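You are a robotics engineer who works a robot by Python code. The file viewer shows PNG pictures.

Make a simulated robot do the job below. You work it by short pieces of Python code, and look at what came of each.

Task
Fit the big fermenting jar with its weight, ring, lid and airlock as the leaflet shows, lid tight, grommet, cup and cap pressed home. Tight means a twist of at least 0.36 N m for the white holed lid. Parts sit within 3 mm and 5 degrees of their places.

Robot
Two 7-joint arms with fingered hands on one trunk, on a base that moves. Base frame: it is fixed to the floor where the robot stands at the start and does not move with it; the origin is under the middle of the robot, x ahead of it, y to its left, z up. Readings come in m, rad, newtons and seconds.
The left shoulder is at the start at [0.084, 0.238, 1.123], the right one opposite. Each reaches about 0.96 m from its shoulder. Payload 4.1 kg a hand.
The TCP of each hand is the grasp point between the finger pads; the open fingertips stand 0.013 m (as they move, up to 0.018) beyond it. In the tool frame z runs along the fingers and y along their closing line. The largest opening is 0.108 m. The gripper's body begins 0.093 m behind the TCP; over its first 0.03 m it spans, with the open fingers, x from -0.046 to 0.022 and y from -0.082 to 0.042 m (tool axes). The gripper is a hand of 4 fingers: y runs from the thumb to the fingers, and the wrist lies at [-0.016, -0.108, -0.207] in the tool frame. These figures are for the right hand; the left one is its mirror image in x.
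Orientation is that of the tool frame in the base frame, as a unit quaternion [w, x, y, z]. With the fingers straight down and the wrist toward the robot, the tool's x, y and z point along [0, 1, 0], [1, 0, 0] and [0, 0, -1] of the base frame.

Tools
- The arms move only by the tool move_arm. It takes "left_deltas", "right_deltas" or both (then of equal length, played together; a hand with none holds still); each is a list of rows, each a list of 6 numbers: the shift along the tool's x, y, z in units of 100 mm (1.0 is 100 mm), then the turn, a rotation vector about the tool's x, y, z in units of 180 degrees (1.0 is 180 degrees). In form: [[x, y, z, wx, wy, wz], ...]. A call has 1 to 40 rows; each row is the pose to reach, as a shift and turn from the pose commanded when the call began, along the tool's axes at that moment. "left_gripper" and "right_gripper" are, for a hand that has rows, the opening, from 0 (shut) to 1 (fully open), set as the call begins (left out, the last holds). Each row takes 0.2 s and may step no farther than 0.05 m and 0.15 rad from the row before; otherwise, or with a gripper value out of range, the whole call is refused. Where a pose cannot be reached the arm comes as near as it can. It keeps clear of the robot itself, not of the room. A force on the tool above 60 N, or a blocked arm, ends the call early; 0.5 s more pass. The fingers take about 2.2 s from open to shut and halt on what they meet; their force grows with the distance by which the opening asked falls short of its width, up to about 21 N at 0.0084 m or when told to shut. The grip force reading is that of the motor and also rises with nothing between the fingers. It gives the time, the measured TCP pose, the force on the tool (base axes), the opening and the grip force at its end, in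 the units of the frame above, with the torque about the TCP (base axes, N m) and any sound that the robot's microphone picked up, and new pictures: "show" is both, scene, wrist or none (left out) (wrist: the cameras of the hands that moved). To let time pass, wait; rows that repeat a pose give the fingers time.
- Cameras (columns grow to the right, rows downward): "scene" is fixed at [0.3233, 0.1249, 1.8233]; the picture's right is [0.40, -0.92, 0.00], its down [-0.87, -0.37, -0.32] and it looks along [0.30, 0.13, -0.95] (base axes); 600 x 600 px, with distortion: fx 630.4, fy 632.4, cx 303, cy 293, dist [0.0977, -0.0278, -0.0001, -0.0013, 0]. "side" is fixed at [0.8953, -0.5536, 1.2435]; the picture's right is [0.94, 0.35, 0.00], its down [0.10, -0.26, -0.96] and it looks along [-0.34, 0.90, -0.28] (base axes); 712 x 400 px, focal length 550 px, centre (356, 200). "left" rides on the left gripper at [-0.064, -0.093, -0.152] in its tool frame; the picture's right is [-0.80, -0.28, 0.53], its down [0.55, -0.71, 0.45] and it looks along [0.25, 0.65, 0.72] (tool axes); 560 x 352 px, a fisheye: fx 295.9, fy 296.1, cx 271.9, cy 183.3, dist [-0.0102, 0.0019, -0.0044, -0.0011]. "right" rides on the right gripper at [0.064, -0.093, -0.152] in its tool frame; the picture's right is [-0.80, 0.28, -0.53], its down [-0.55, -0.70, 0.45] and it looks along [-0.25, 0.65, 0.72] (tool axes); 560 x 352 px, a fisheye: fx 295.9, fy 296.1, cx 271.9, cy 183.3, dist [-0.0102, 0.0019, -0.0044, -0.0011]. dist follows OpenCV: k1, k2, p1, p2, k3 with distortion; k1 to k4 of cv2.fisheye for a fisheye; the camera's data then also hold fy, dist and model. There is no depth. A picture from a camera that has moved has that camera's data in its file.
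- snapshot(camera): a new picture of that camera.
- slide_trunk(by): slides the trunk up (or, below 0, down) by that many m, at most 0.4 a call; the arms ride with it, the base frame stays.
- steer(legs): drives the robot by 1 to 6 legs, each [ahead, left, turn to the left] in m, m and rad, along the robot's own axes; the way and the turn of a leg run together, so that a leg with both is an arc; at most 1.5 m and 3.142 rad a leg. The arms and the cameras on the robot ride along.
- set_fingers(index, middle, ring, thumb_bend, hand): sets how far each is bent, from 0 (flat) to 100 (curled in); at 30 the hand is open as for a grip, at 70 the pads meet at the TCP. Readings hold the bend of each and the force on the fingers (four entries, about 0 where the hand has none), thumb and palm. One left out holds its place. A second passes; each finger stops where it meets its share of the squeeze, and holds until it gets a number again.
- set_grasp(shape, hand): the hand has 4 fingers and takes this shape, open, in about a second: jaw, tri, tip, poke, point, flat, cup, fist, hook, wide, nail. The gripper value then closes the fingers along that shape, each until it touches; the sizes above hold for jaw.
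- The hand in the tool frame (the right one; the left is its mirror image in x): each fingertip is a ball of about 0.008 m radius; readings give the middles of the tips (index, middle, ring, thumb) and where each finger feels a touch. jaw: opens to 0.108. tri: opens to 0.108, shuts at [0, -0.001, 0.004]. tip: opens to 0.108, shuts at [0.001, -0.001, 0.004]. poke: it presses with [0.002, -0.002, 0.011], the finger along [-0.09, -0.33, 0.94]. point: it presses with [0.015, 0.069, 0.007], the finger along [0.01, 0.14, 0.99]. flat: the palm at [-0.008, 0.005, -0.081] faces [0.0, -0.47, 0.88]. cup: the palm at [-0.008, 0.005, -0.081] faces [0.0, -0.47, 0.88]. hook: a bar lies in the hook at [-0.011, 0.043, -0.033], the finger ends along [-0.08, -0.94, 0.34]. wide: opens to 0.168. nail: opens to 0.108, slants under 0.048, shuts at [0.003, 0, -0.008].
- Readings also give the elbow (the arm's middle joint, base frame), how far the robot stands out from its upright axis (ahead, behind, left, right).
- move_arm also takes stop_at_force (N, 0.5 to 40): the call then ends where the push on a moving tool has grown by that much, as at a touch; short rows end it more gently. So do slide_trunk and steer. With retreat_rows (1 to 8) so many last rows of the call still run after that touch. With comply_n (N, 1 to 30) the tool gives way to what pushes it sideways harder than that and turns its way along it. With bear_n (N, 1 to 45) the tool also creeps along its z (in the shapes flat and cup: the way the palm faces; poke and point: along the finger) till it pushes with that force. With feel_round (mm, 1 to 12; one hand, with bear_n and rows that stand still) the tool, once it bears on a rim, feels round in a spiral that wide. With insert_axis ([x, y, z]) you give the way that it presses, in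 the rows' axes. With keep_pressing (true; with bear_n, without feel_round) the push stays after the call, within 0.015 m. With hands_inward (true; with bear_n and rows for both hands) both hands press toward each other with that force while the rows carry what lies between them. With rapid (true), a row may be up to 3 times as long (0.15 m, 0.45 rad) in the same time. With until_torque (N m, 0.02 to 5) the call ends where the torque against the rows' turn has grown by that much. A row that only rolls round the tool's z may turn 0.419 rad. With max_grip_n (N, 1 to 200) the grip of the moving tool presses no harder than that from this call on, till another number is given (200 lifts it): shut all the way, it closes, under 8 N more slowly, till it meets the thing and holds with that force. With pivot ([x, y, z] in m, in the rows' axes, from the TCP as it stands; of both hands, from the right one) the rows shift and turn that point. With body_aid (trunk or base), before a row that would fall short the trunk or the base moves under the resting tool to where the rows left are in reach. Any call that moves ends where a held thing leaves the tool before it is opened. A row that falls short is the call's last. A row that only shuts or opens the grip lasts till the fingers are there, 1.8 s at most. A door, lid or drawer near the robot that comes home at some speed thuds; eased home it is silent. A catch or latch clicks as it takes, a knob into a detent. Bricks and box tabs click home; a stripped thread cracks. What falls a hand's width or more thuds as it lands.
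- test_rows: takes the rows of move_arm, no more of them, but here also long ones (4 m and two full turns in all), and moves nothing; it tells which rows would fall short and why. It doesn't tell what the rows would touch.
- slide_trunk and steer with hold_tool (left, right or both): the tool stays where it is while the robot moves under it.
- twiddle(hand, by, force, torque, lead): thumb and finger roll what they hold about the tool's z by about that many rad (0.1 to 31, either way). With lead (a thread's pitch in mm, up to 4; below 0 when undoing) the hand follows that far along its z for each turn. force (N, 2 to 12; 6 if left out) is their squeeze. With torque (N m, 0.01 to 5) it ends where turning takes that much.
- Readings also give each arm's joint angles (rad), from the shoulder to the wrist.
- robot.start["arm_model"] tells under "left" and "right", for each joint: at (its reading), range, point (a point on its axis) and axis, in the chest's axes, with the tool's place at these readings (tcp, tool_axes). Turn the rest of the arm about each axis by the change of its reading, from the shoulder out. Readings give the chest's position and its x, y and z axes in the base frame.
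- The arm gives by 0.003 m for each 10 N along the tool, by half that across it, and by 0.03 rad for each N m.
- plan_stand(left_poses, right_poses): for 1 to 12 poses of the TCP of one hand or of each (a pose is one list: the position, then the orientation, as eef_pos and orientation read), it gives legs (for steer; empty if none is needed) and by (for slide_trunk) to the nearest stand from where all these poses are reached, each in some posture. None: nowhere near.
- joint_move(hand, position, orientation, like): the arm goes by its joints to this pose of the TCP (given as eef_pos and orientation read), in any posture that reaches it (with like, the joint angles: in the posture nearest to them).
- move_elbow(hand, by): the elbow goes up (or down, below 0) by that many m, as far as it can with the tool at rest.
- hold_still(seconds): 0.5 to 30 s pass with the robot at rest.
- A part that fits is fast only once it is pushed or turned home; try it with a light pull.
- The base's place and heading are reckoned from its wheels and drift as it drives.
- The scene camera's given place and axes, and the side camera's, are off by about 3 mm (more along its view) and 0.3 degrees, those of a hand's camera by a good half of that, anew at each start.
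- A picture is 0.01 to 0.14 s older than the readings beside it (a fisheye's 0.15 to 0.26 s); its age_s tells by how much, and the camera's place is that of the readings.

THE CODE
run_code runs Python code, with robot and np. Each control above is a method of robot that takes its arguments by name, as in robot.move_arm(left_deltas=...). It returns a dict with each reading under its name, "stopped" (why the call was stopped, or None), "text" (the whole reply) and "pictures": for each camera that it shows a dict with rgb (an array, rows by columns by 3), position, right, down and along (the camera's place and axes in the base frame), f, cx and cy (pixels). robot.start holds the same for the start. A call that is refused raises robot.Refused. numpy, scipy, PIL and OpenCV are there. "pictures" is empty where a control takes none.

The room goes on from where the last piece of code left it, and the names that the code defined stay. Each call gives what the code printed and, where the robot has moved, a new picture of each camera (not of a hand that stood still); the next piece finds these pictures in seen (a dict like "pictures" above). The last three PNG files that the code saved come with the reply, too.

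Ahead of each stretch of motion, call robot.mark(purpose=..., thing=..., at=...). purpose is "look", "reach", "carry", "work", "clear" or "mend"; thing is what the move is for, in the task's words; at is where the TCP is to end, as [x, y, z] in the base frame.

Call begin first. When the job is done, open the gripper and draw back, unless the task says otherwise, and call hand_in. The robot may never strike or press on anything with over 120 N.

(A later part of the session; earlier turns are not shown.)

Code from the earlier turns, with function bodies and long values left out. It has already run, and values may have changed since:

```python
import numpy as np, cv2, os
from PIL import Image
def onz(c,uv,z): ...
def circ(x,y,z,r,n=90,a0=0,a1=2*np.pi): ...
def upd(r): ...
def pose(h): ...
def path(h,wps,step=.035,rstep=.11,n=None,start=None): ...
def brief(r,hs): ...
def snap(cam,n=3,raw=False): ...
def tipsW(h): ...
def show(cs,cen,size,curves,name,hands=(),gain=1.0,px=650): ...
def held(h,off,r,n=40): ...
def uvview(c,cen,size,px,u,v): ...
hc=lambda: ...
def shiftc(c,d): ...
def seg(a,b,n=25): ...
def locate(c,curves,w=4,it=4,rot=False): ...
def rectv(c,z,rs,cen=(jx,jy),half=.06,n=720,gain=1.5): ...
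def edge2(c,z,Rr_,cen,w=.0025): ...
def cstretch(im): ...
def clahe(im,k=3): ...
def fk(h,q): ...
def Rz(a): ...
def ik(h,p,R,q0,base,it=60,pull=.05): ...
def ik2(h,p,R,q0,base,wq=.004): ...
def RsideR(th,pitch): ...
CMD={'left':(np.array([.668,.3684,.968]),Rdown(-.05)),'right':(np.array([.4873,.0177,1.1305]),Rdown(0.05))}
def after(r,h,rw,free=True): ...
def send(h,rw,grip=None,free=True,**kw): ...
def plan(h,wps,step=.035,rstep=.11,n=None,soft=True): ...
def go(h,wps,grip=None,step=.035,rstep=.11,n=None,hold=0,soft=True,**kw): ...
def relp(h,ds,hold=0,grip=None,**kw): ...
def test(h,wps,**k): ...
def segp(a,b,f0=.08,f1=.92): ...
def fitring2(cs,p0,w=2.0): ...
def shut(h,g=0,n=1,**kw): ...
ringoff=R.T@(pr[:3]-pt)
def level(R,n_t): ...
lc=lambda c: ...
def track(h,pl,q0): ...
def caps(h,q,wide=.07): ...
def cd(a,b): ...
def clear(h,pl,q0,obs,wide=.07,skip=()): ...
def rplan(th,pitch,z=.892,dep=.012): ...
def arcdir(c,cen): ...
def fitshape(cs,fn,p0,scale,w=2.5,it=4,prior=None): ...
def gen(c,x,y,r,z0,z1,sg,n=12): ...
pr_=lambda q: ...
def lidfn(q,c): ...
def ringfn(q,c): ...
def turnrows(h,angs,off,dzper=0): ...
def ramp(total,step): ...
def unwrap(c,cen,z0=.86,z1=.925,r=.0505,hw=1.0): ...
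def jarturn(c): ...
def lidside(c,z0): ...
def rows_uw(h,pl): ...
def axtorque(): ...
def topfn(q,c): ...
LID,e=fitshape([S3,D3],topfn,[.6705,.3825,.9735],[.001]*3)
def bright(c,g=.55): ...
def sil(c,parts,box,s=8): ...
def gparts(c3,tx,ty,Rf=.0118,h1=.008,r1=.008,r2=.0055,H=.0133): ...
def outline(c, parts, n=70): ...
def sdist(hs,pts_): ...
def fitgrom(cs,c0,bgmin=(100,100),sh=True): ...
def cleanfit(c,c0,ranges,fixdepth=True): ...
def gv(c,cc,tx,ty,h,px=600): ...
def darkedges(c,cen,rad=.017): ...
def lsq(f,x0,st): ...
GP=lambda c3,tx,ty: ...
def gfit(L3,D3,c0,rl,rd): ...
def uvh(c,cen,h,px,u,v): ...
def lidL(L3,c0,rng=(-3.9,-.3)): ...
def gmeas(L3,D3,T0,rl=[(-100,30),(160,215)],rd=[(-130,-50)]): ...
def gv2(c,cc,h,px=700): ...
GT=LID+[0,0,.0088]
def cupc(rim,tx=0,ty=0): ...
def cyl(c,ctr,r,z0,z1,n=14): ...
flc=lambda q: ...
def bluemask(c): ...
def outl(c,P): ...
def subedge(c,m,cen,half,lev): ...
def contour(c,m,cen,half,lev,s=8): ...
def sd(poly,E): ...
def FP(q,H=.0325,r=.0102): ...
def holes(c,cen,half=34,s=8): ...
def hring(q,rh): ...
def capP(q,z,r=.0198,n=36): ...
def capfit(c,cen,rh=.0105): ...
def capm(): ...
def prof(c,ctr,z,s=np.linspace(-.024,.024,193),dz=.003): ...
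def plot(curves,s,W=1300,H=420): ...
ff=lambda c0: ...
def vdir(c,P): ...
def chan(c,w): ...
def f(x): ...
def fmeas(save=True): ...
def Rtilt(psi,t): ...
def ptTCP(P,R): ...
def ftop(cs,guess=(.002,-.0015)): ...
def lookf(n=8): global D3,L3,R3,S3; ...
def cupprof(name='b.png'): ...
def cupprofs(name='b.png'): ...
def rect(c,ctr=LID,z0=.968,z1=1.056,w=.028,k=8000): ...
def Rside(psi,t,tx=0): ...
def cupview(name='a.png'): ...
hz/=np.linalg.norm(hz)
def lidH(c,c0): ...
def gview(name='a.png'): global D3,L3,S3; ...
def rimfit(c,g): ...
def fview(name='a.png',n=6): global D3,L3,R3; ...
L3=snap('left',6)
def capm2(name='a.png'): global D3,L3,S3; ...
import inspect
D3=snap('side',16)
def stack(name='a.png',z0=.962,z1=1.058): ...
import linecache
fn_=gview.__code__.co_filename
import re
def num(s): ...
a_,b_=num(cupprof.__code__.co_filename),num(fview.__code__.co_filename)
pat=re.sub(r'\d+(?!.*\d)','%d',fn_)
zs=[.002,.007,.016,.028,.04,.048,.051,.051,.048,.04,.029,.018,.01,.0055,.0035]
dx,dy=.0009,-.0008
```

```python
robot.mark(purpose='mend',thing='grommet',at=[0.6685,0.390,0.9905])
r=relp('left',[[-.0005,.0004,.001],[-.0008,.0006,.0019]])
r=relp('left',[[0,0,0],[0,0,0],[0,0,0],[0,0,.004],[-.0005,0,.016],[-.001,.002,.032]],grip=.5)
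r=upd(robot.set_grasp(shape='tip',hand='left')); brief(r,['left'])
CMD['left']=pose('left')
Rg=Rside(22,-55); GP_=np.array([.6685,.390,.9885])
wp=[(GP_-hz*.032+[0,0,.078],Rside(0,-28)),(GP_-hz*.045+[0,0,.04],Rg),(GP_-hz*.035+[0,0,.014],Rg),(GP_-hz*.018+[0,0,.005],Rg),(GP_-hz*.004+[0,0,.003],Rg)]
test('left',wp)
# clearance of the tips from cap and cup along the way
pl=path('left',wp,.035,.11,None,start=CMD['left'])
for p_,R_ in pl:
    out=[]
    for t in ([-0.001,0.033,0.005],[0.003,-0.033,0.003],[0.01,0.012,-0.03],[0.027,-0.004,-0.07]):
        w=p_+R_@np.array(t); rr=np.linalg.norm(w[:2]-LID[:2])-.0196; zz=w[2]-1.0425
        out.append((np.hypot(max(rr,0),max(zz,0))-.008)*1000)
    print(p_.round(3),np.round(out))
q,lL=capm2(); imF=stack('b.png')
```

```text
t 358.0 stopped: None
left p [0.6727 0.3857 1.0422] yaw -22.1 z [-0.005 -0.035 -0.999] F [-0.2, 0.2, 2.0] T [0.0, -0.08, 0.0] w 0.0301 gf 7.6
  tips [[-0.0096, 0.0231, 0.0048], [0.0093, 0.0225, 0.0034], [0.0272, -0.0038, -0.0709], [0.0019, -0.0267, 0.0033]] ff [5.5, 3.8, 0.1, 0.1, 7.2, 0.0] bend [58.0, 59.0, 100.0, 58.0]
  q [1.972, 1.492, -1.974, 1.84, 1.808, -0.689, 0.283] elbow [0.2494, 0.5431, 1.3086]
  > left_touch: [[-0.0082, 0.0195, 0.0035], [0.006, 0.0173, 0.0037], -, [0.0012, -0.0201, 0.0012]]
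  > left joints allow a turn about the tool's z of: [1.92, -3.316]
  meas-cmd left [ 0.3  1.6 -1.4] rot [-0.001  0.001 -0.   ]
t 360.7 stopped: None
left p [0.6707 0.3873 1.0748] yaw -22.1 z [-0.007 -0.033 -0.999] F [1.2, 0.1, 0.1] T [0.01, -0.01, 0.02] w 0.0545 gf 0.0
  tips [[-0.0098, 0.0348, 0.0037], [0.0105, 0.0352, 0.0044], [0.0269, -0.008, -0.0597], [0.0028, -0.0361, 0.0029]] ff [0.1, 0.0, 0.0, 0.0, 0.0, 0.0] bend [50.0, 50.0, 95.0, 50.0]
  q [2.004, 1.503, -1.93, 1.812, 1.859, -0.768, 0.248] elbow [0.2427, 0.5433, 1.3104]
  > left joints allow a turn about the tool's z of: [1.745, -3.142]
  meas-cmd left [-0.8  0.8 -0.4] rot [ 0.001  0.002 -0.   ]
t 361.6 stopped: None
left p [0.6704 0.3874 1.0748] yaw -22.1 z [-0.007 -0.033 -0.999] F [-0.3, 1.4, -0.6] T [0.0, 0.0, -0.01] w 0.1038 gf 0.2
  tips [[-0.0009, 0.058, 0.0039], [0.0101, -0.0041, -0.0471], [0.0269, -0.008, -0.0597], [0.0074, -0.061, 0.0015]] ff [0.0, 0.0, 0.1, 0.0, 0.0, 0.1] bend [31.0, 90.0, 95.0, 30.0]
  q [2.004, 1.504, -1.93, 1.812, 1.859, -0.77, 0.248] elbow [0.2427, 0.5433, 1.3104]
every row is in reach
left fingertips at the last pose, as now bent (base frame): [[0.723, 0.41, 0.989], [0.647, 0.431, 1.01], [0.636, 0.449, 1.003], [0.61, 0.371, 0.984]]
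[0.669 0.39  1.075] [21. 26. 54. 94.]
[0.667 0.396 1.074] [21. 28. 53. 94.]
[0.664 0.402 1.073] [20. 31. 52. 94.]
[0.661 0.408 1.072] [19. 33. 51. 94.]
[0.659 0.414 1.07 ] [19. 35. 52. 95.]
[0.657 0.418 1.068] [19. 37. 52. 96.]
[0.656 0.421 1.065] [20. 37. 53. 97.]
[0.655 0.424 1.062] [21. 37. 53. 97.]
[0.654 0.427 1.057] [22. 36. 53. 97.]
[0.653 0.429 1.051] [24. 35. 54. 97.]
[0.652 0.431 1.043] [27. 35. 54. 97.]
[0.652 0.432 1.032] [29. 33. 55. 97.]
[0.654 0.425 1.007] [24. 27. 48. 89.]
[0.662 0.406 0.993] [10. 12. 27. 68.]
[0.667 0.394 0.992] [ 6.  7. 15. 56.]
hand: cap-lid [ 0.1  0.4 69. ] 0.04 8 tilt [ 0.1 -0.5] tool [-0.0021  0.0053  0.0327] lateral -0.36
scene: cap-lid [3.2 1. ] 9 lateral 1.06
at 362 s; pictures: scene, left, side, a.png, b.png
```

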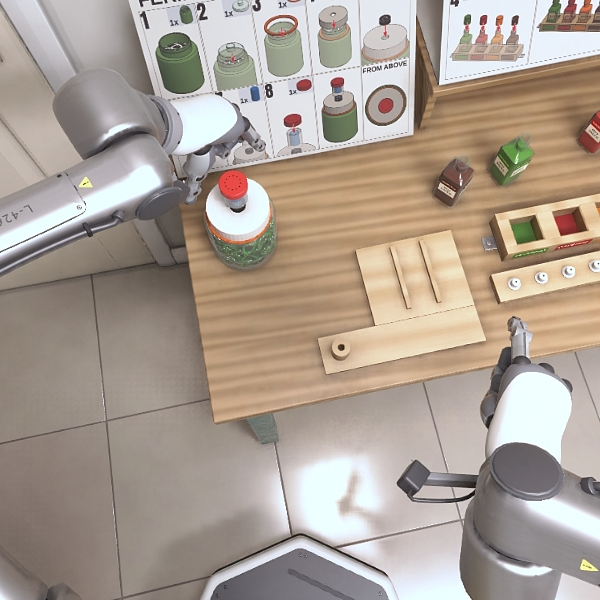

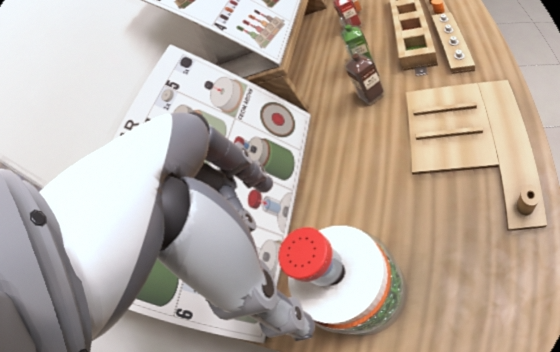

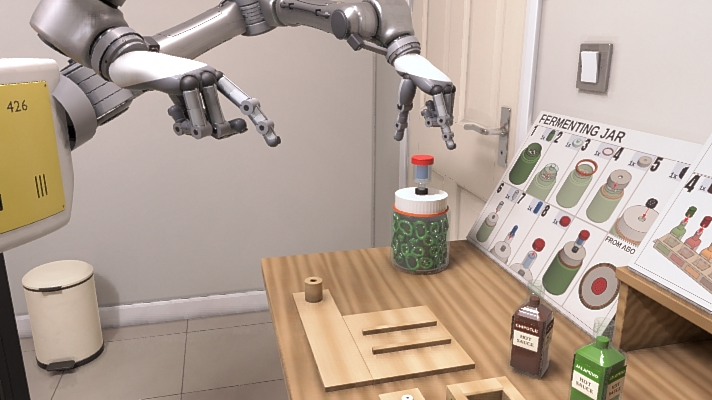

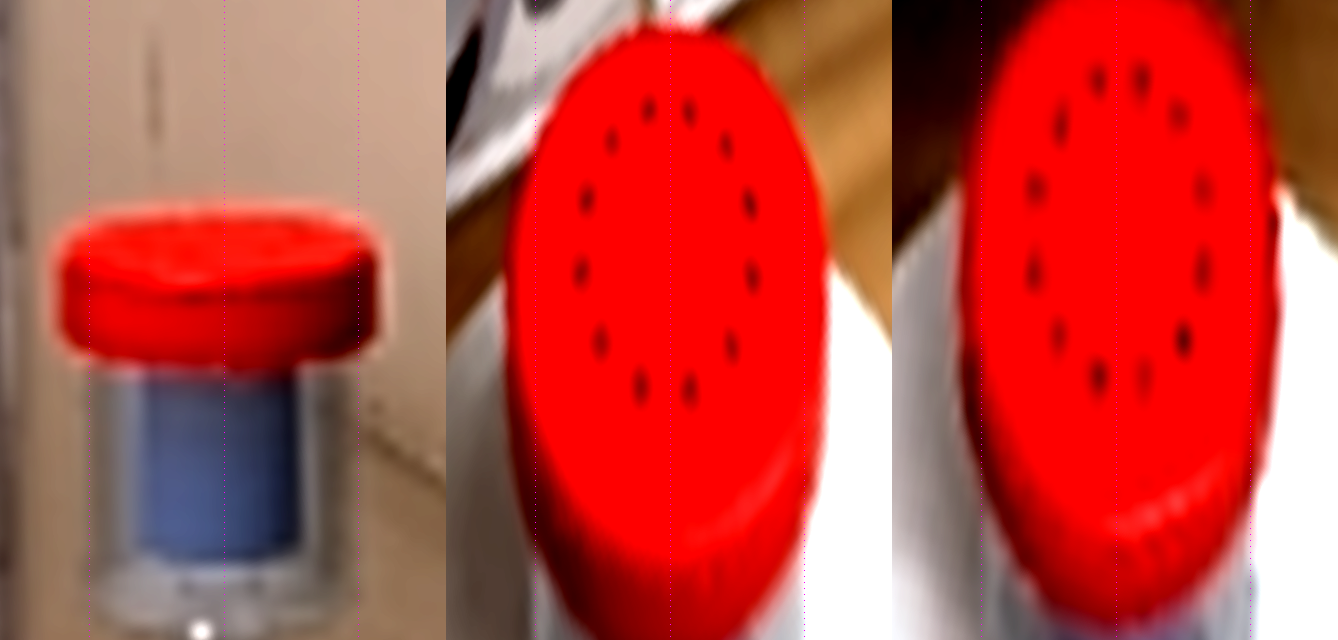

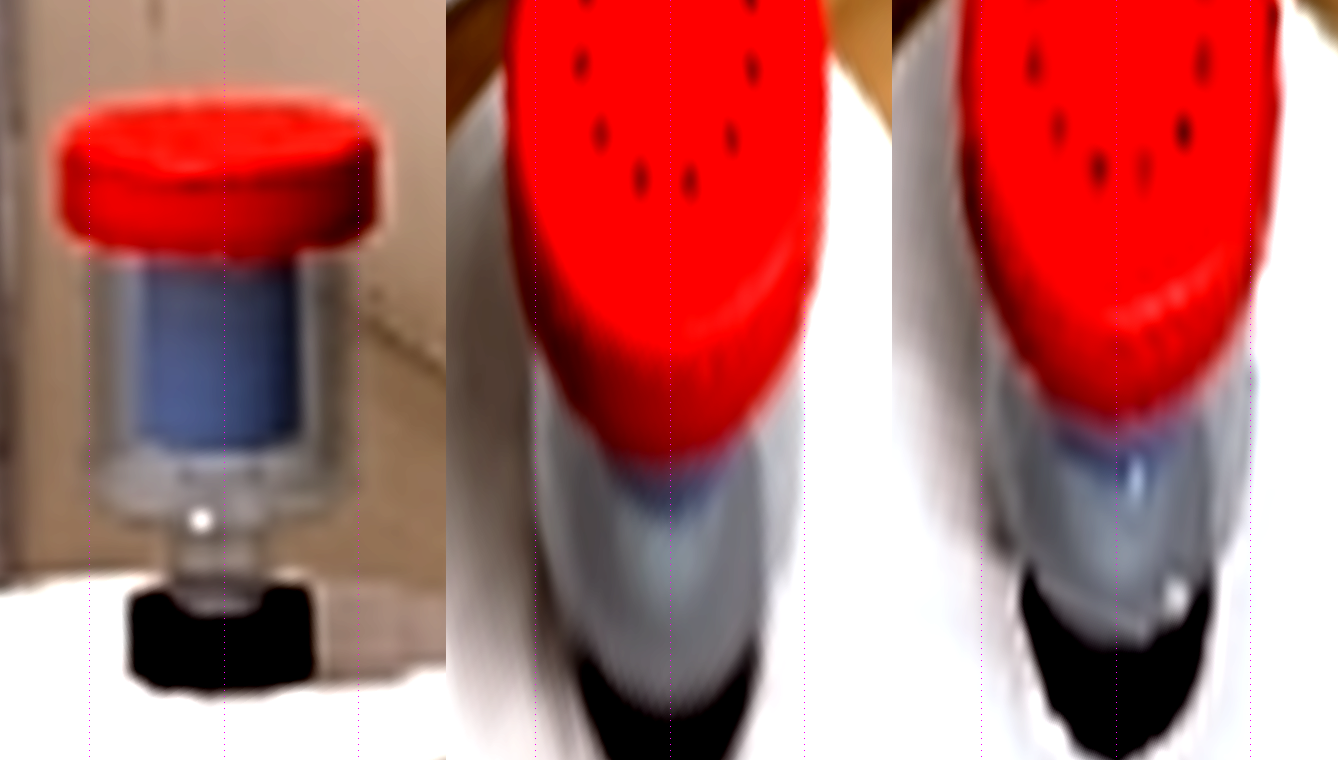

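```python
r=go('left',wp,hold=2,grip=.42)
T=tipsW('left'); mid=(T[0]+T[3])/2; print([t.round(4) for t in T],'along hz,y,z',((mid-LID)@hz*1000).round(1),((mid-LID)@Rg[:,1]*1000).round(1),((mid-LID)[2]*1000).round(1))
gview()
l,e=lidH(L3,LID+[.001,.001,0]); print('lid by hand cam',l.round(4),e,'mid-l',((mid-l)@hz*1000).round(1),((mid-l)@Rg[:,1]*1000).round(1),((mid-l)[2]*1000).round(1))
show([D3,L3],LID+[0,.005,.02],.055,[circ(*GT,.012,24)],'b.png',['left'],px=700)
```

```text
t 366.0 stopped: None
left p [0.6691 0.391  0.9918] yaw 22.4 z [ 0.309 -0.757 -0.575] F [1.1, 0.8, 0.2] T [0.02, 0.01, -0.01] w 0.0465 gf 0.2
  tips [[0.0, 0.0314, 0.0034], [0.0087, -0.0044, -0.0514], [0.0269, -0.008, -0.0597], [0.0026, -0.0311, 0.003]] ff [0.0, 0.0, 0.0, 0.0, 0.0, 0.0] bend [53.0, 93.0, 95.0, 53.0]
  q [2.025, 1.564, -2.409, 1.95, 2.286, 0.117, 0.75] elbow [0.2251, 0.5627, 1.3002]
  > left_mean force: [-0.34, -0.07, 0.01]
  > right_mean force: [-0.03, 0.03, -0.32]
  > left joints allow a turn about the tool's z of: [0.175, -0.175]
  meas-cmd left [ 2.1 -2.7  0.3] rot [0.    0.005 0.007]
[array([0.6992, 0.4004, 0.9897]), array([0.6472, 0.4329, 1.0143]), array([0.6373, 0.4474, 1.0042]), array([0.6407, 0.3783, 0.9881])] along hz,y,z -5.3 1.4 14.9
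lid by hand cam [0.6737 0.3825 0.972 ] 0.16927598091633042 mid-l -7.8 -0.9 16.9
at 366 s; pictures: scene, left, side, a.png, b.png
```

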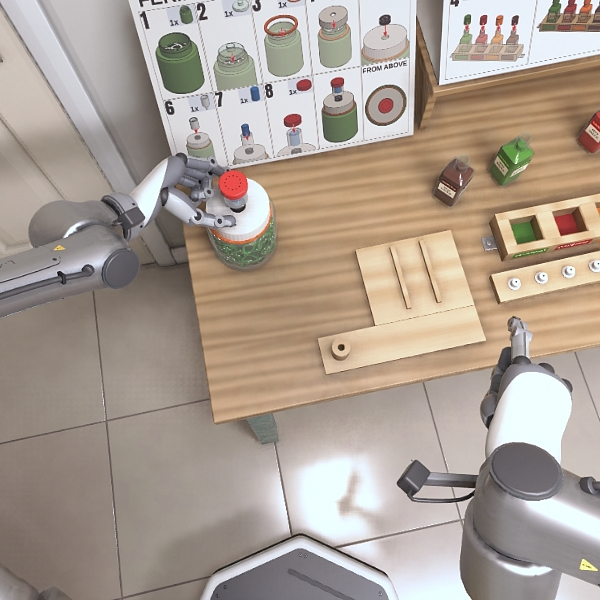

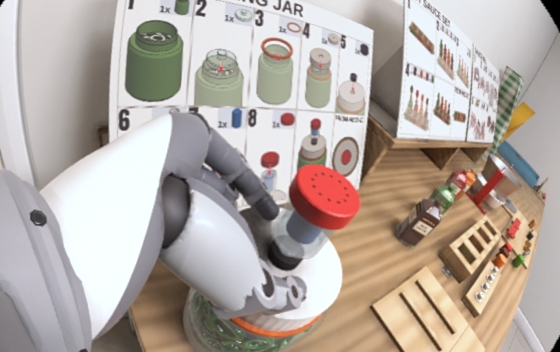

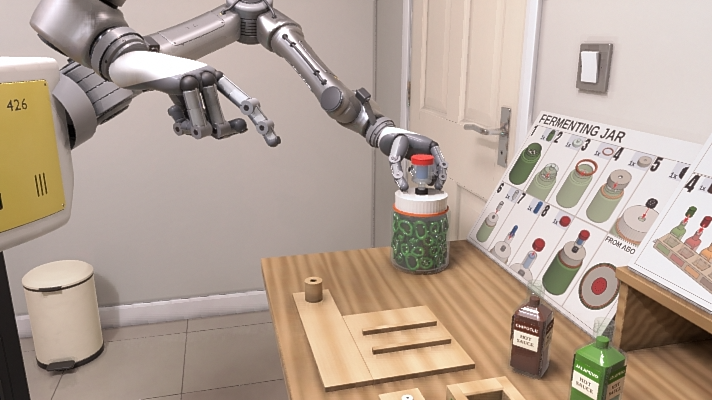

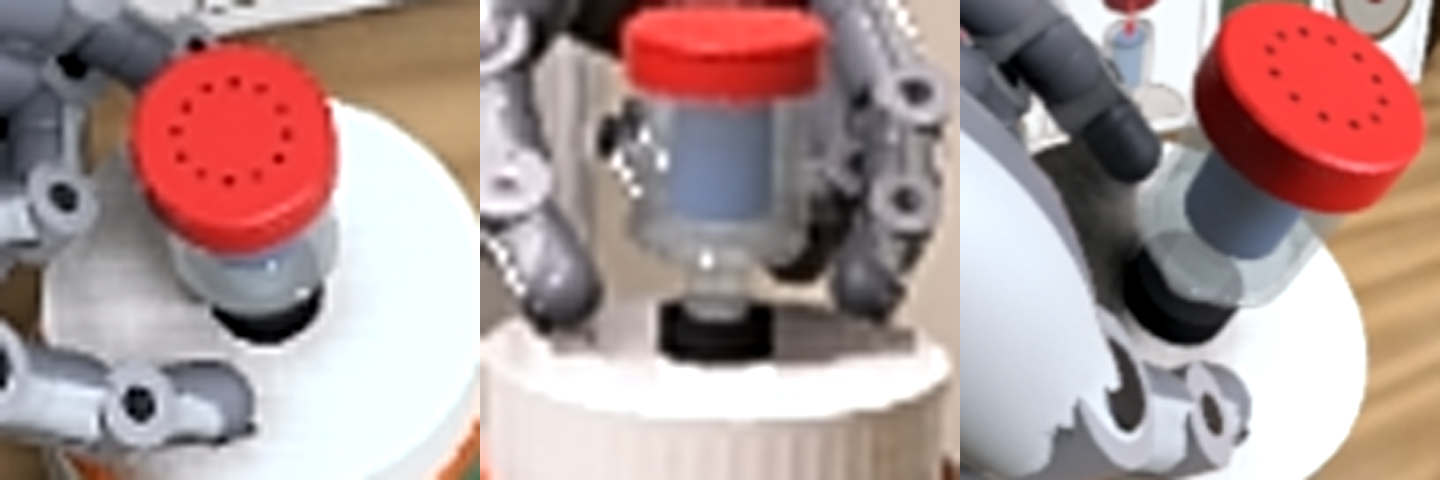

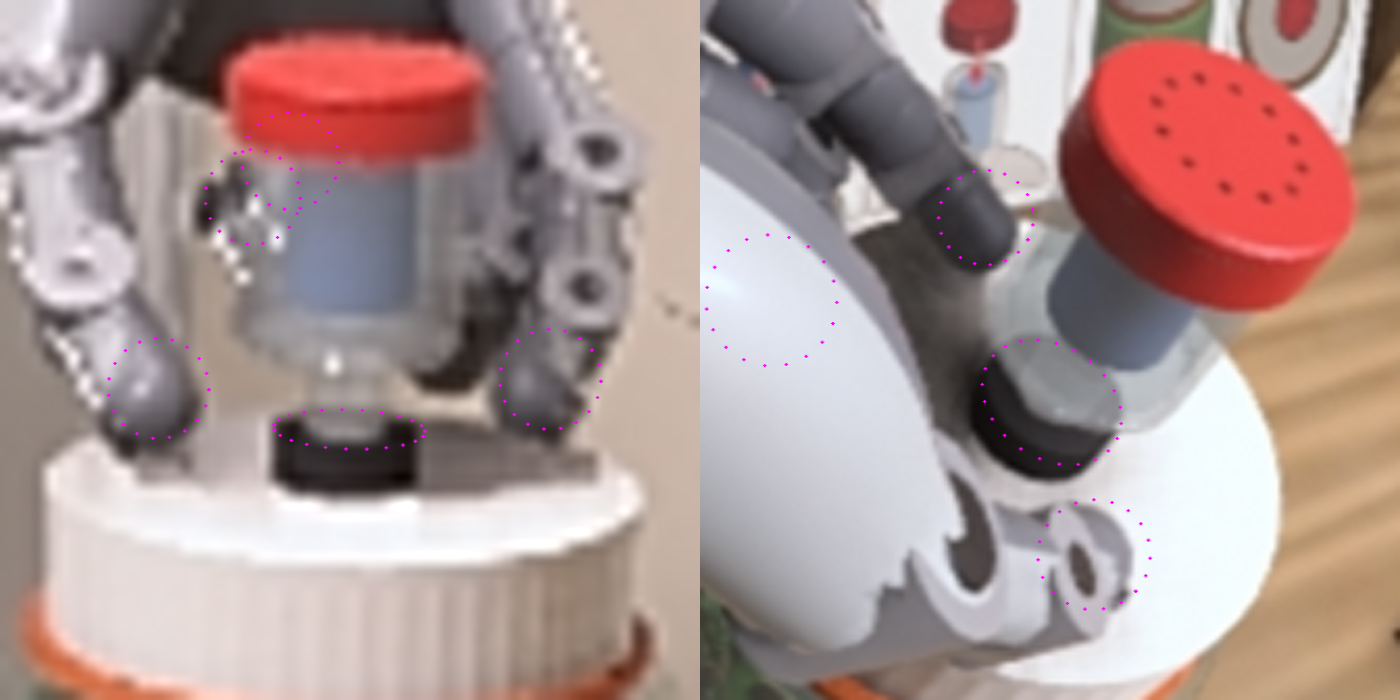

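```python
d=hz*.002-Rg[:,1]*.0006+[0,0,-.0018]
r=relp('left',[d*.5,d],hold=2,grip=.27)
T=tipsW('left'); mid=(T[0]+T[3])/2; print([t.round(4) for t in T],'along hz,y,z',((mid-LID)@hz*1000).round(1),((mid-LID)@Rg[:,1]*1000).round(1),((mid-LID)[2]*1000).round(1))
gview()
show([D3,L3],LID+[0,.005,.02],.045,[circ(*GT,.012,24)],'b.png',['left'],px=700)
```

```text
t 367.3 stopped: None
left p [0.6675 0.3882 0.9882] yaw 22.3 z [ 0.308 -0.758 -0.574] F [0.1, 0.4, 1.0] T [0.0, -0.02, -0.02] w 0.0297 gf 4.6
  tips [[-0.0011, 0.0172, 0.0031], [0.0087, -0.0033, -0.0545], [0.0275, -0.0079, -0.0619], [0.0005, -0.0166, 0.0017]] ff [1.4, 0.1, 0.0, 0.0, 1.8, 0.0] bend [64.0, 95.0, 97.0, 60.0]
  q [2.026, 1.555, -2.417, 1.953, 2.295, 0.129, 0.745] elbow [0.2257, 0.5614, 1.2971]
  > left_mean force: [-0.33, -0.48, 0.83]
  > left_touch: [[-0.0003, 0.0124, 0.0067], -, -, [0.0024, -0.0098, 0.0035]]
  > right_mean force: [0.03, 0.18, -0.23]
  > left joints allow a turn about the tool's z of: [0.175, -0.175]
  meas-cmd left [-0.2 -2.8 -1.6] rot [-0.001  0.004  0.004]
[array([0.6846, 0.3918, 0.9872]), array([0.6457, 0.4329, 1.0124]), array([0.635 , 0.4467, 1.0013]), array([0.6526, 0.3809, 0.9869])] along hz,y,z -3.0 -1.0 13.0
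at 367 s; pictures: scene, left, side, a.png, b.png
```

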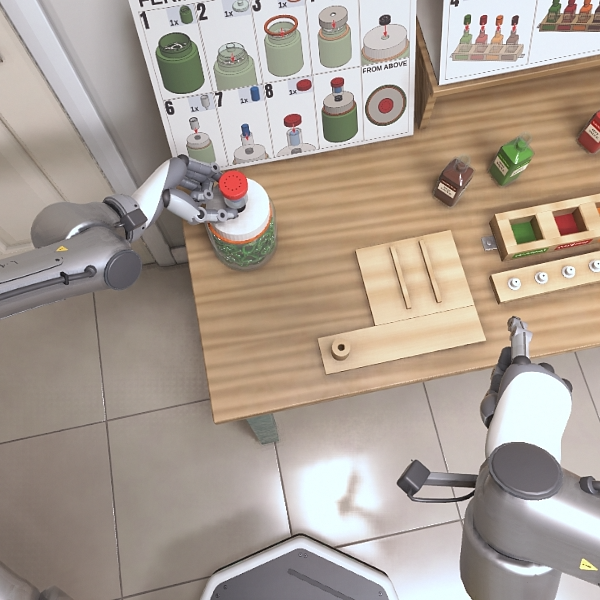

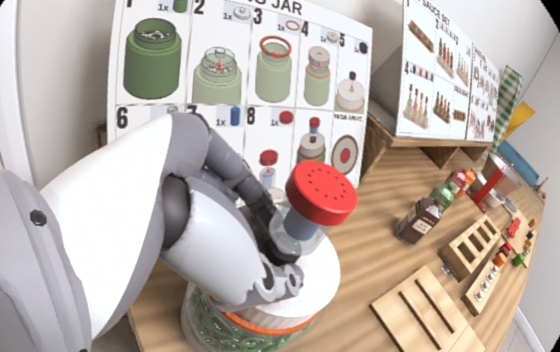

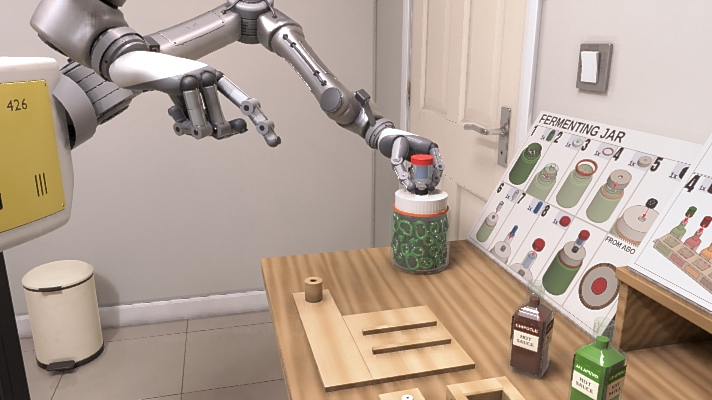

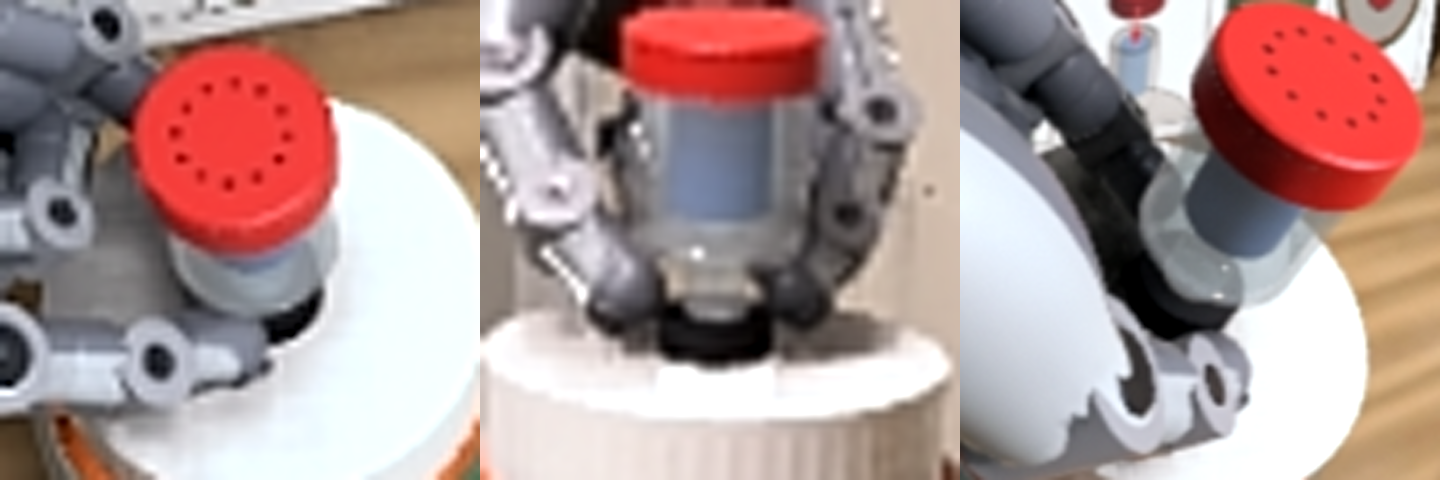

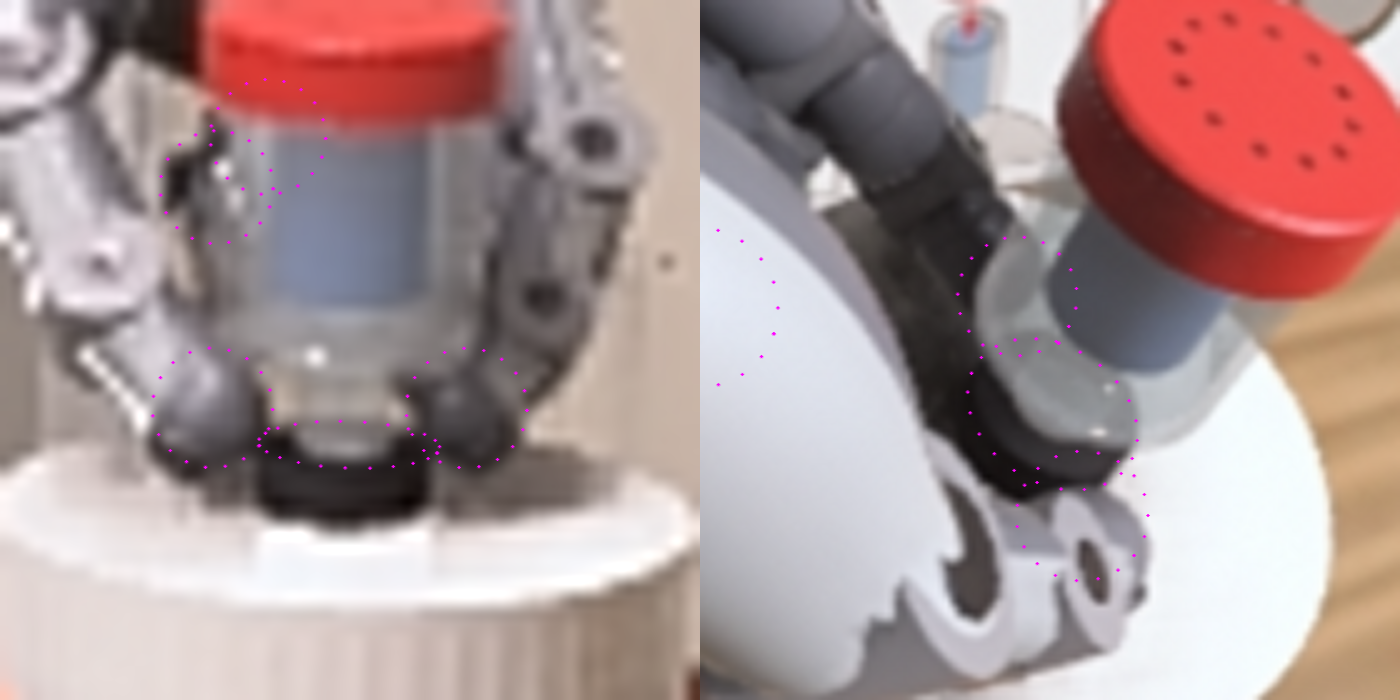

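```python
robot.mark(purpose='mend',thing='grommet',at=[0.6678,0.389,0.986])
r=relp('left',[[0,0,-.0007]],hold=2,grip=0,max_grip_n=6)
F=np.array(r['left_mean force']) if 'left_mean force' in r else np.zeros(3)
if np.linalg.norm(F[:2])<2.0:
    r=relp('left',[[0,0,-.001],[0,0,-.002],[0,0,-.003],[0,0,-.004]],hold=2,grip=0,max_grip_n=11)
gview()
```

```text
t 368.4 stopped: None
left p [0.6679 0.3899 0.988 ] yaw 22.4 z [ 0.309 -0.757 -0.575] F [0.3, 0.1, 1.1] T [0.0, -0.04, 0.01] w 0.0221 gf 5.2
  tips [[-0.0002, 0.0163, 0.0043], [0.009, -0.0033, -0.0613], [0.0267, -0.0061, -0.0683], [0.0003, -0.0157, 0.0019]] ff [3.4, 0.1, 0.0, 0.1, 2.6, 0.0] bend [64.0, 99.0, 100.0, 62.0]
  q [2.025, 1.559, -2.414, 1.955, 2.292, 0.127, 0.745] elbow [0.2237, 0.5617, 1.2994]
  > left_mean force: [0.47, 0.21, 2.0]
  > left_touch: [[0.0016, 0.0125, 0.0057], -, -, [0.0021, -0.0105, 0.0047]]
  > right_mean force: [0.0, -0.03, 0.09]
  > left joints allow a turn about the tool's z of: [0.175, -0.175]
  meas-cmd left [ 0.2 -0.4 -0.7] rot [0.    0.002 0.004]
t 370.1 stopped: None
left p [0.667  0.3906 0.9862] yaw 22.3 z [ 0.31  -0.76  -0.571] F [-1.4, 1.6, 8.8] T [-0.02, -0.03, 0.02] w 0.0208 gf 10.4
  tips [[-0.0013, 0.0156, 0.0031], [0.0092, -0.0022, -0.0621], [0.0266, -0.0051, -0.0704], [0.0003, -0.0157, 0.0019]] ff [9.8, 0.0, 0.0, 0.1, 10.8, 0.1] bend [65.0, 100.0, 100.0, 63.0]
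  q [2.002, 1.562, -2.393, 1.95, 2.278, 0.127, 0.754] elbow [0.2265, 0.5612, 1.2943]
  > left_mean force: [-1.12, 1.2, 8.75]
  > left_touch: [[0.0003, 0.0112, 0.0048], -, -, [0.0017, -0.0118, 0.0047]]
  > right_mean force: [0.16, -0.11, -0.16]
  > left joints allow a turn about the tool's z of: [0.175, -0.175]
  > heard: snap
  meas-cmd left [-0.7  0.4  1.7] rot [-0.004 -0.001  0.002]
at 370 s; pictures: scene, left, side, a.png
```

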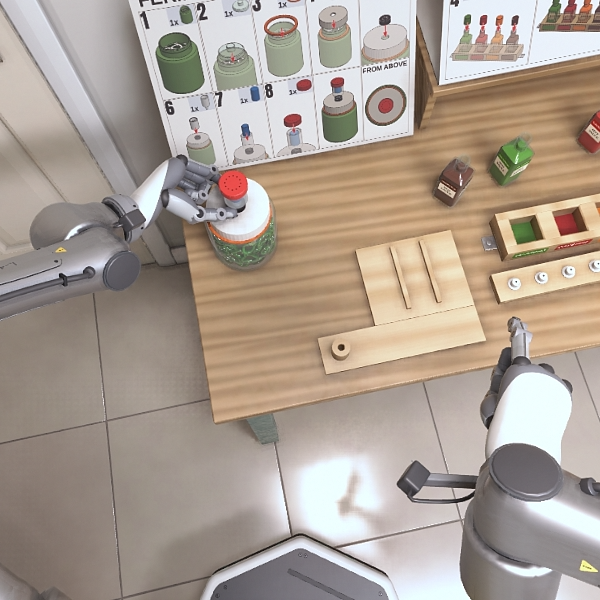

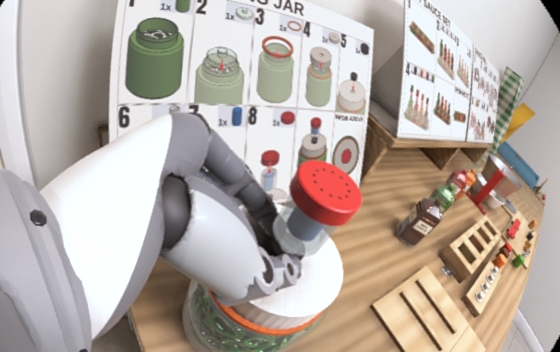

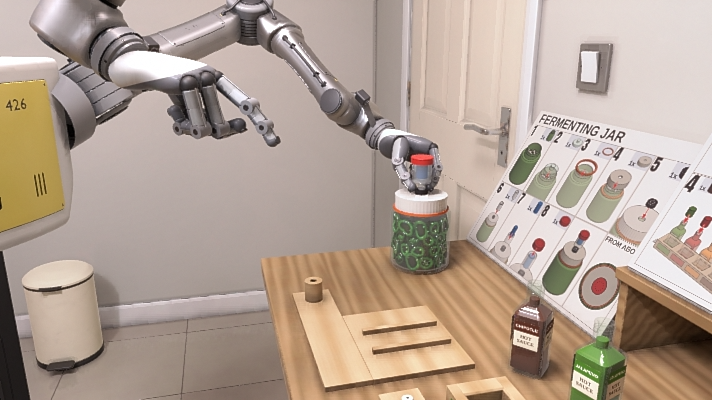

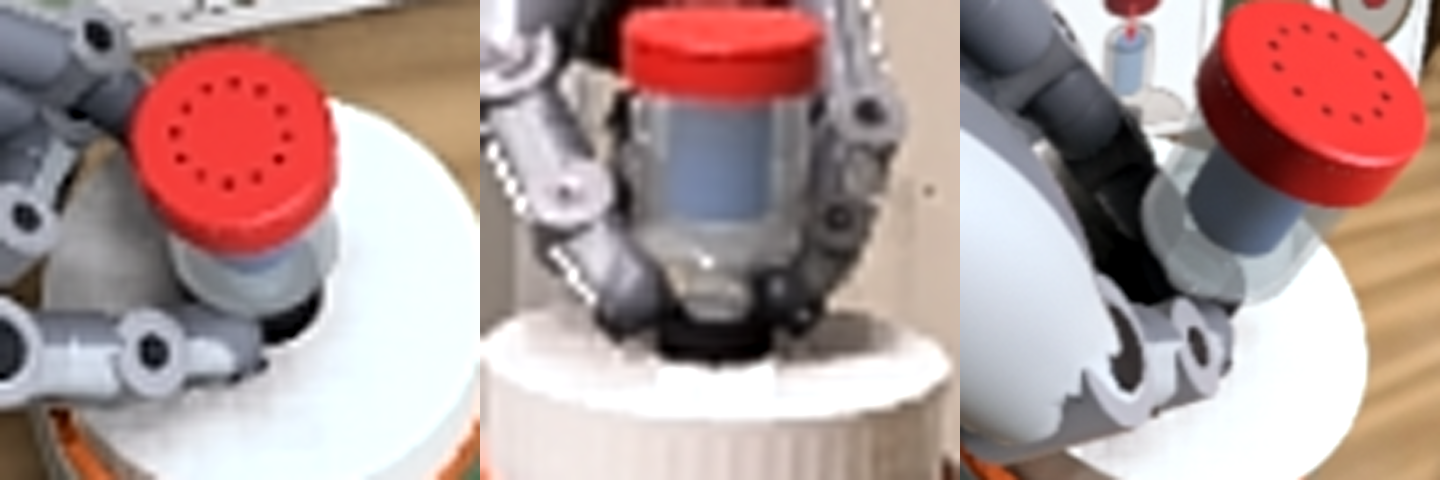

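```python
robot.mark(purpose='work',thing='grommet',at=[0.6675,0.390,0.988])
r=relp('left',[[-.0002,.0002,.0013],[-.0003,.0003,.0026],[-.0003,.0003,.0039],[-.0003,.0003,.0052]],hold=2)
gview()
```

```text
t 371.8 stopped: None
left p [0.6676 0.3906 0.9896] yaw 22.4 z [ 0.311 -0.756 -0.576] F [-0.3, 1.2, 0.6] T [0.01, -0.01, 0.02] w 0.0201 gf 4.9
  tips [[-0.0005, 0.0152, 0.0043], [0.0092, -0.0042, -0.0602], [0.0271, -0.0052, -0.0675], [-0.0006, -0.0158, 0.0028]] ff [3.1, 0.1, 0.0, 0.0, 3.0, 0.1] bend [64.0, 99.0, 100.0, 63.0]
  q [2.03, 1.559, -2.417, 1.953, 2.295, 0.124, 0.745] elbow [0.2211, 0.5601, 1.2977]
  > left_mean force: [-0.33, 1.7, 1.15]
  > left_touch: [[0.0011, 0.0115, 0.0065], -, -, [0.0022, -0.0099, 0.0059]]
  > right_mean force: [0.38, 0.01, -0.24]
  > left joints allow a turn about the tool's z of: [0.175, -0.175]
  meas-cmd left [ 0.4  0.  -0.5] rot [0.003 0.001 0.003]
at 372 s; pictures: scene, side, a.png
```

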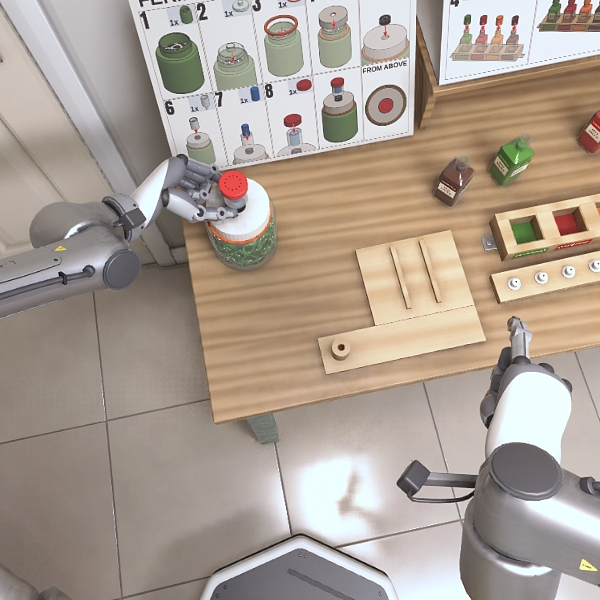

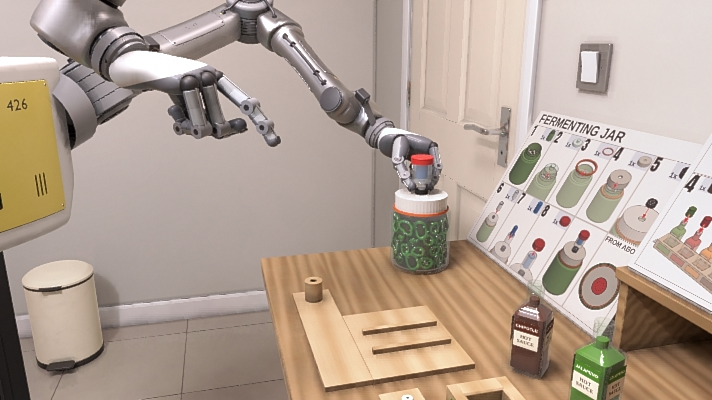

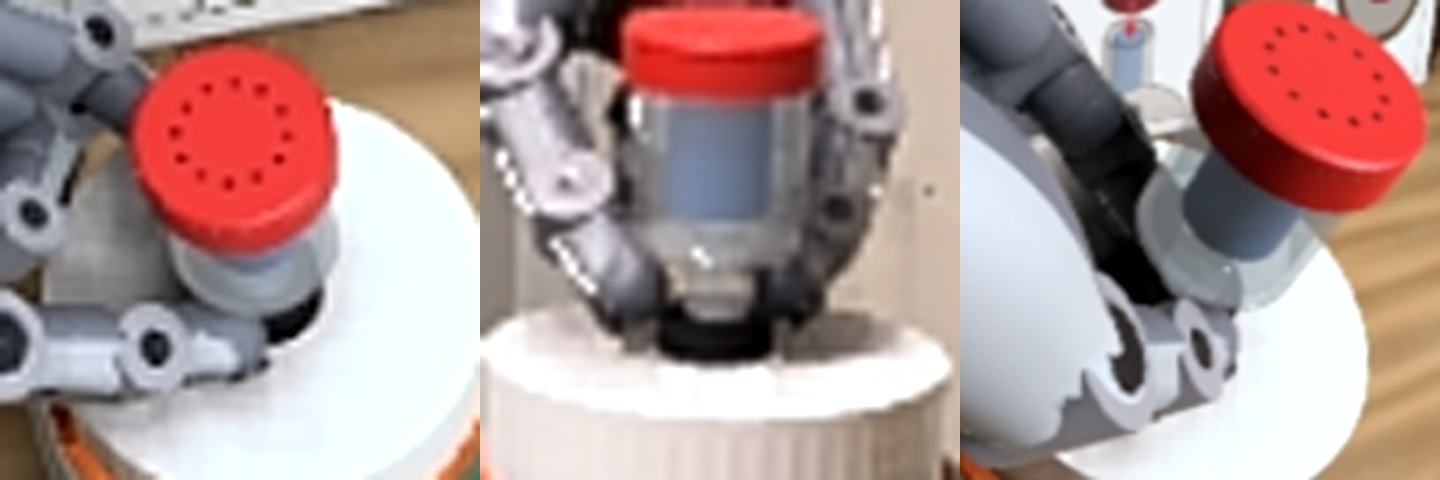

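```python
end=np.array([0,0,.085])-hz*.095
robot.mark(purpose='clear',thing='grommet',at=(pose('left')[0]+end).round(3).tolist())
ds=[[0,0,0],[0,0,0],[0,0,0],-hz*.003,-hz*.012+[0,0,.001],-hz*.027+[0,0,.004],-hz*.046+[0,0,.014],-hz*.065+[0,0,.033],-hz*.081+[0,0,.056],-hz*.091+[0,0,.076],end]
R_=CMD['left'][1]
print(robot.test_rows(left_deltas=[np.r_[R_.T@np.array(d,float)*10,0,0,0].tolist() for d in ds])['text'])
r=relp('left',ds,grip=.6)
L3=snap('left',10); D3=snap('side',20); S3=snap('scene',14); R3=snap('right',10)
Image.fromarray(np.hstack([rect(c,z0=.96,z1=1.055)[:750,:446] for c in (D3,L3,S3)])).save('a.png')
show([S3,D3,L3],LID+[0,0,-.025],.115,[],'b.png',px=480)
```

```text
every row is in reach
left fingertips at the last pose, as now bent (base frame): [[0.647, 0.48, 1.073], [0.608, 0.527, 1.102], [0.6, 0.542, 1.091], [0.618, 0.47, 1.073]]
t 375.8 stopped: None
left p [0.6304 0.4783 1.0753] yaw 22.4 z [ 0.311 -0.756 -0.576] F [0.0, 0.0, 0.3] T [0.01, 0.01, 0.03] w 0.0671 gf 0.0
  tips [[-0.0001, 0.0401, 0.0039], [0.0091, -0.0038, -0.0505], [0.0271, -0.0083, -0.0601], [0.0043, -0.0411, 0.0032]] ff [0.0, 0.1, 0.0, 0.0, 0.1, 0.0] bend [46.0, 93.0, 95.0, 43.0]
  q [1.564, 1.866, -1.644, 1.866, 2.285, -0.356, 0.67] elbow [0.1227, 0.5987, 1.2556]
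  > left joints allow a turn about the tool's z of: [0.0, 0.0]
  meas-cmd left [-1.3 -0.4  0.3] rot [0.002 0.001 0.002]
at 376 s; pictures: scene, left, side, a.png, b.png
```

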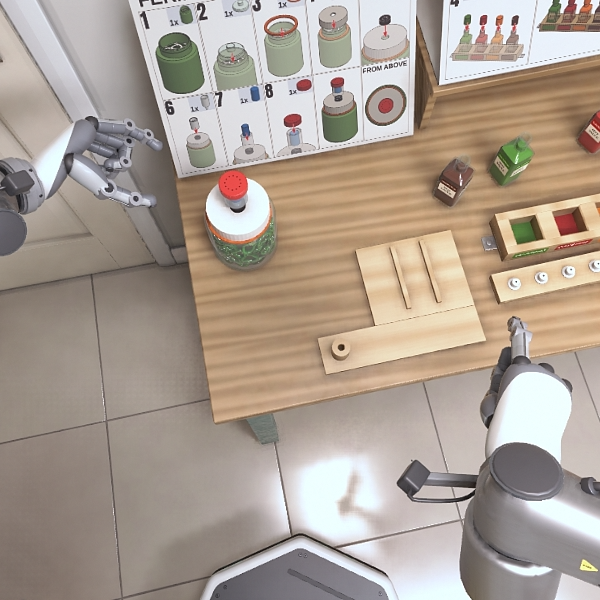

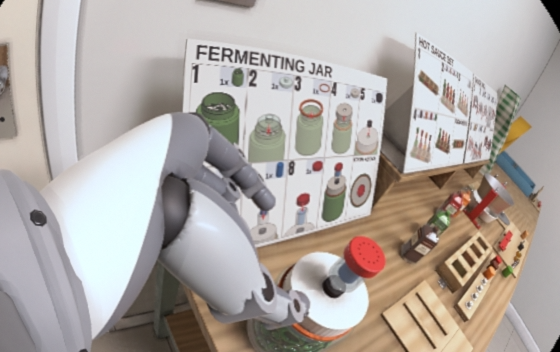

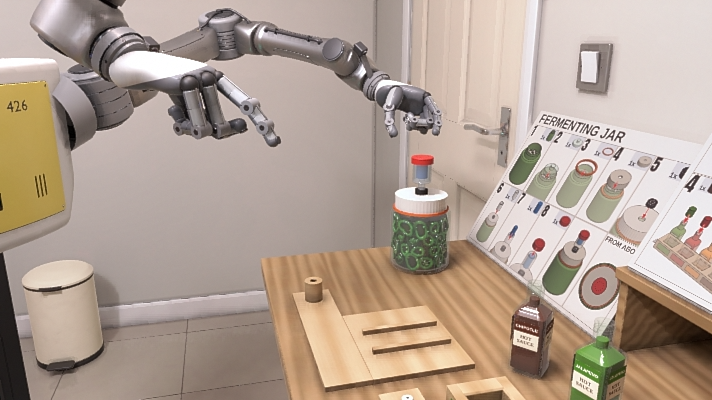

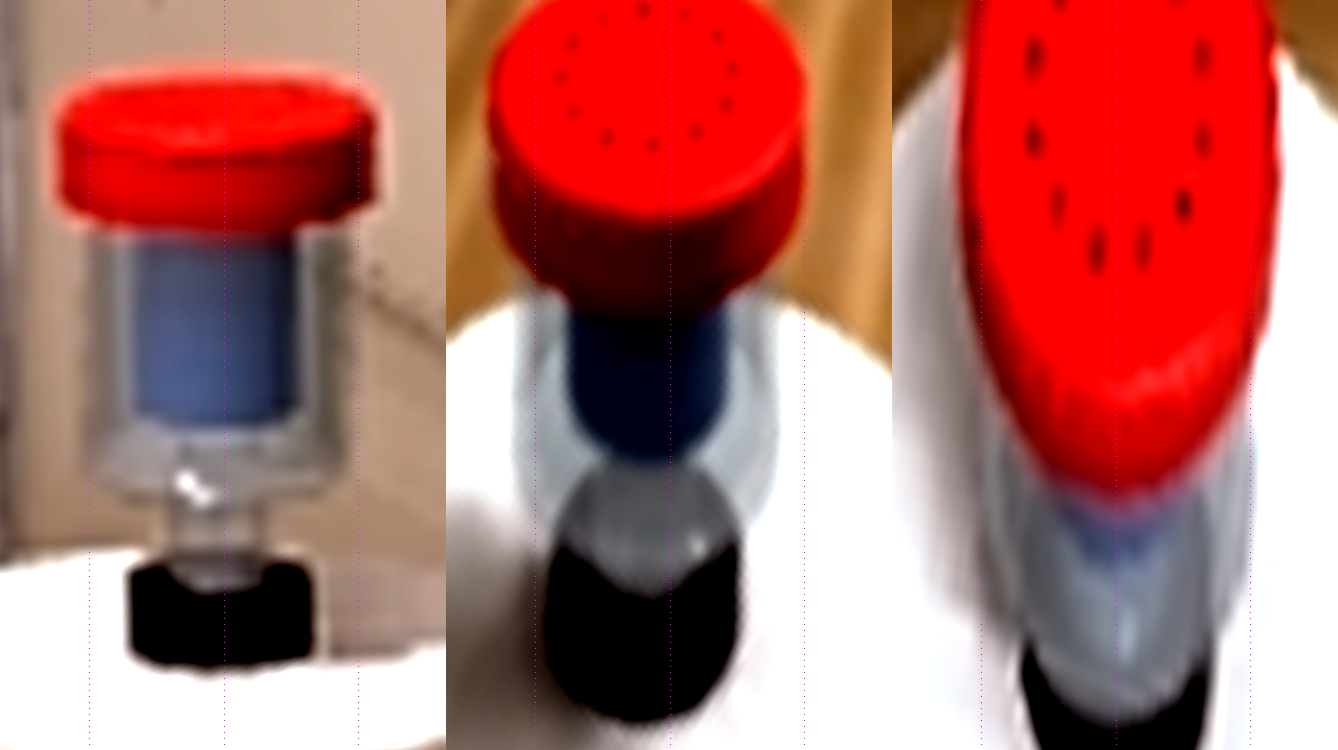

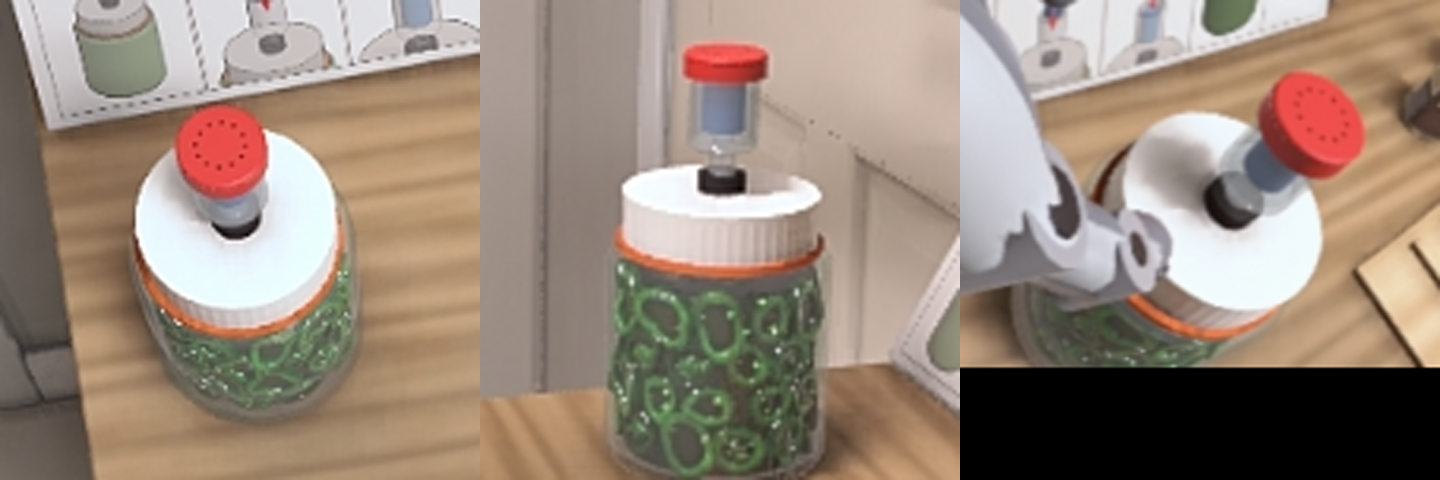

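```python
print(robot.snapshot(camera='side')['text'])
S0=robot.start['pictures']['scene']['rgb']; D0=robot.start['pictures']['side']['rgb']
Image.fromarray(np.hstack([S0,S3['rgb']])).save('a.png')
show([S3,D3,R3],LID+[0,0,-.012],.07,[circ(LID[0],LID[1],LID[2],.0472,40)],'b.png',px=520)
lS,_=fitshape([S3],lambda q,c:[circ(q[0],q[1],LID[2],.0472,60,arcdir(c,LID)+1.2,arcdir(c,LID)+5.1)],LID[:2],[.001]*2)
HS,_=holes(S3,np.array([.671,.384,1.042]),20); cS=onz(S3,HS.mean(0),LID[2]+.068)[0]
print('lid',lS.round(4),'cap-lid mm',((cS[:2]-lS)*1000).round(1),len(HS))
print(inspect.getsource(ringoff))
```

```text
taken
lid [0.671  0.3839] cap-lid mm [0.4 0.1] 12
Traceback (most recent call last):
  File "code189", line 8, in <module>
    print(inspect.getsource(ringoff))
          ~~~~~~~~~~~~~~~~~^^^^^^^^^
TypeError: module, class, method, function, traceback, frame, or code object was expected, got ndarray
at 376 s; pictures: a.png, b.png
```

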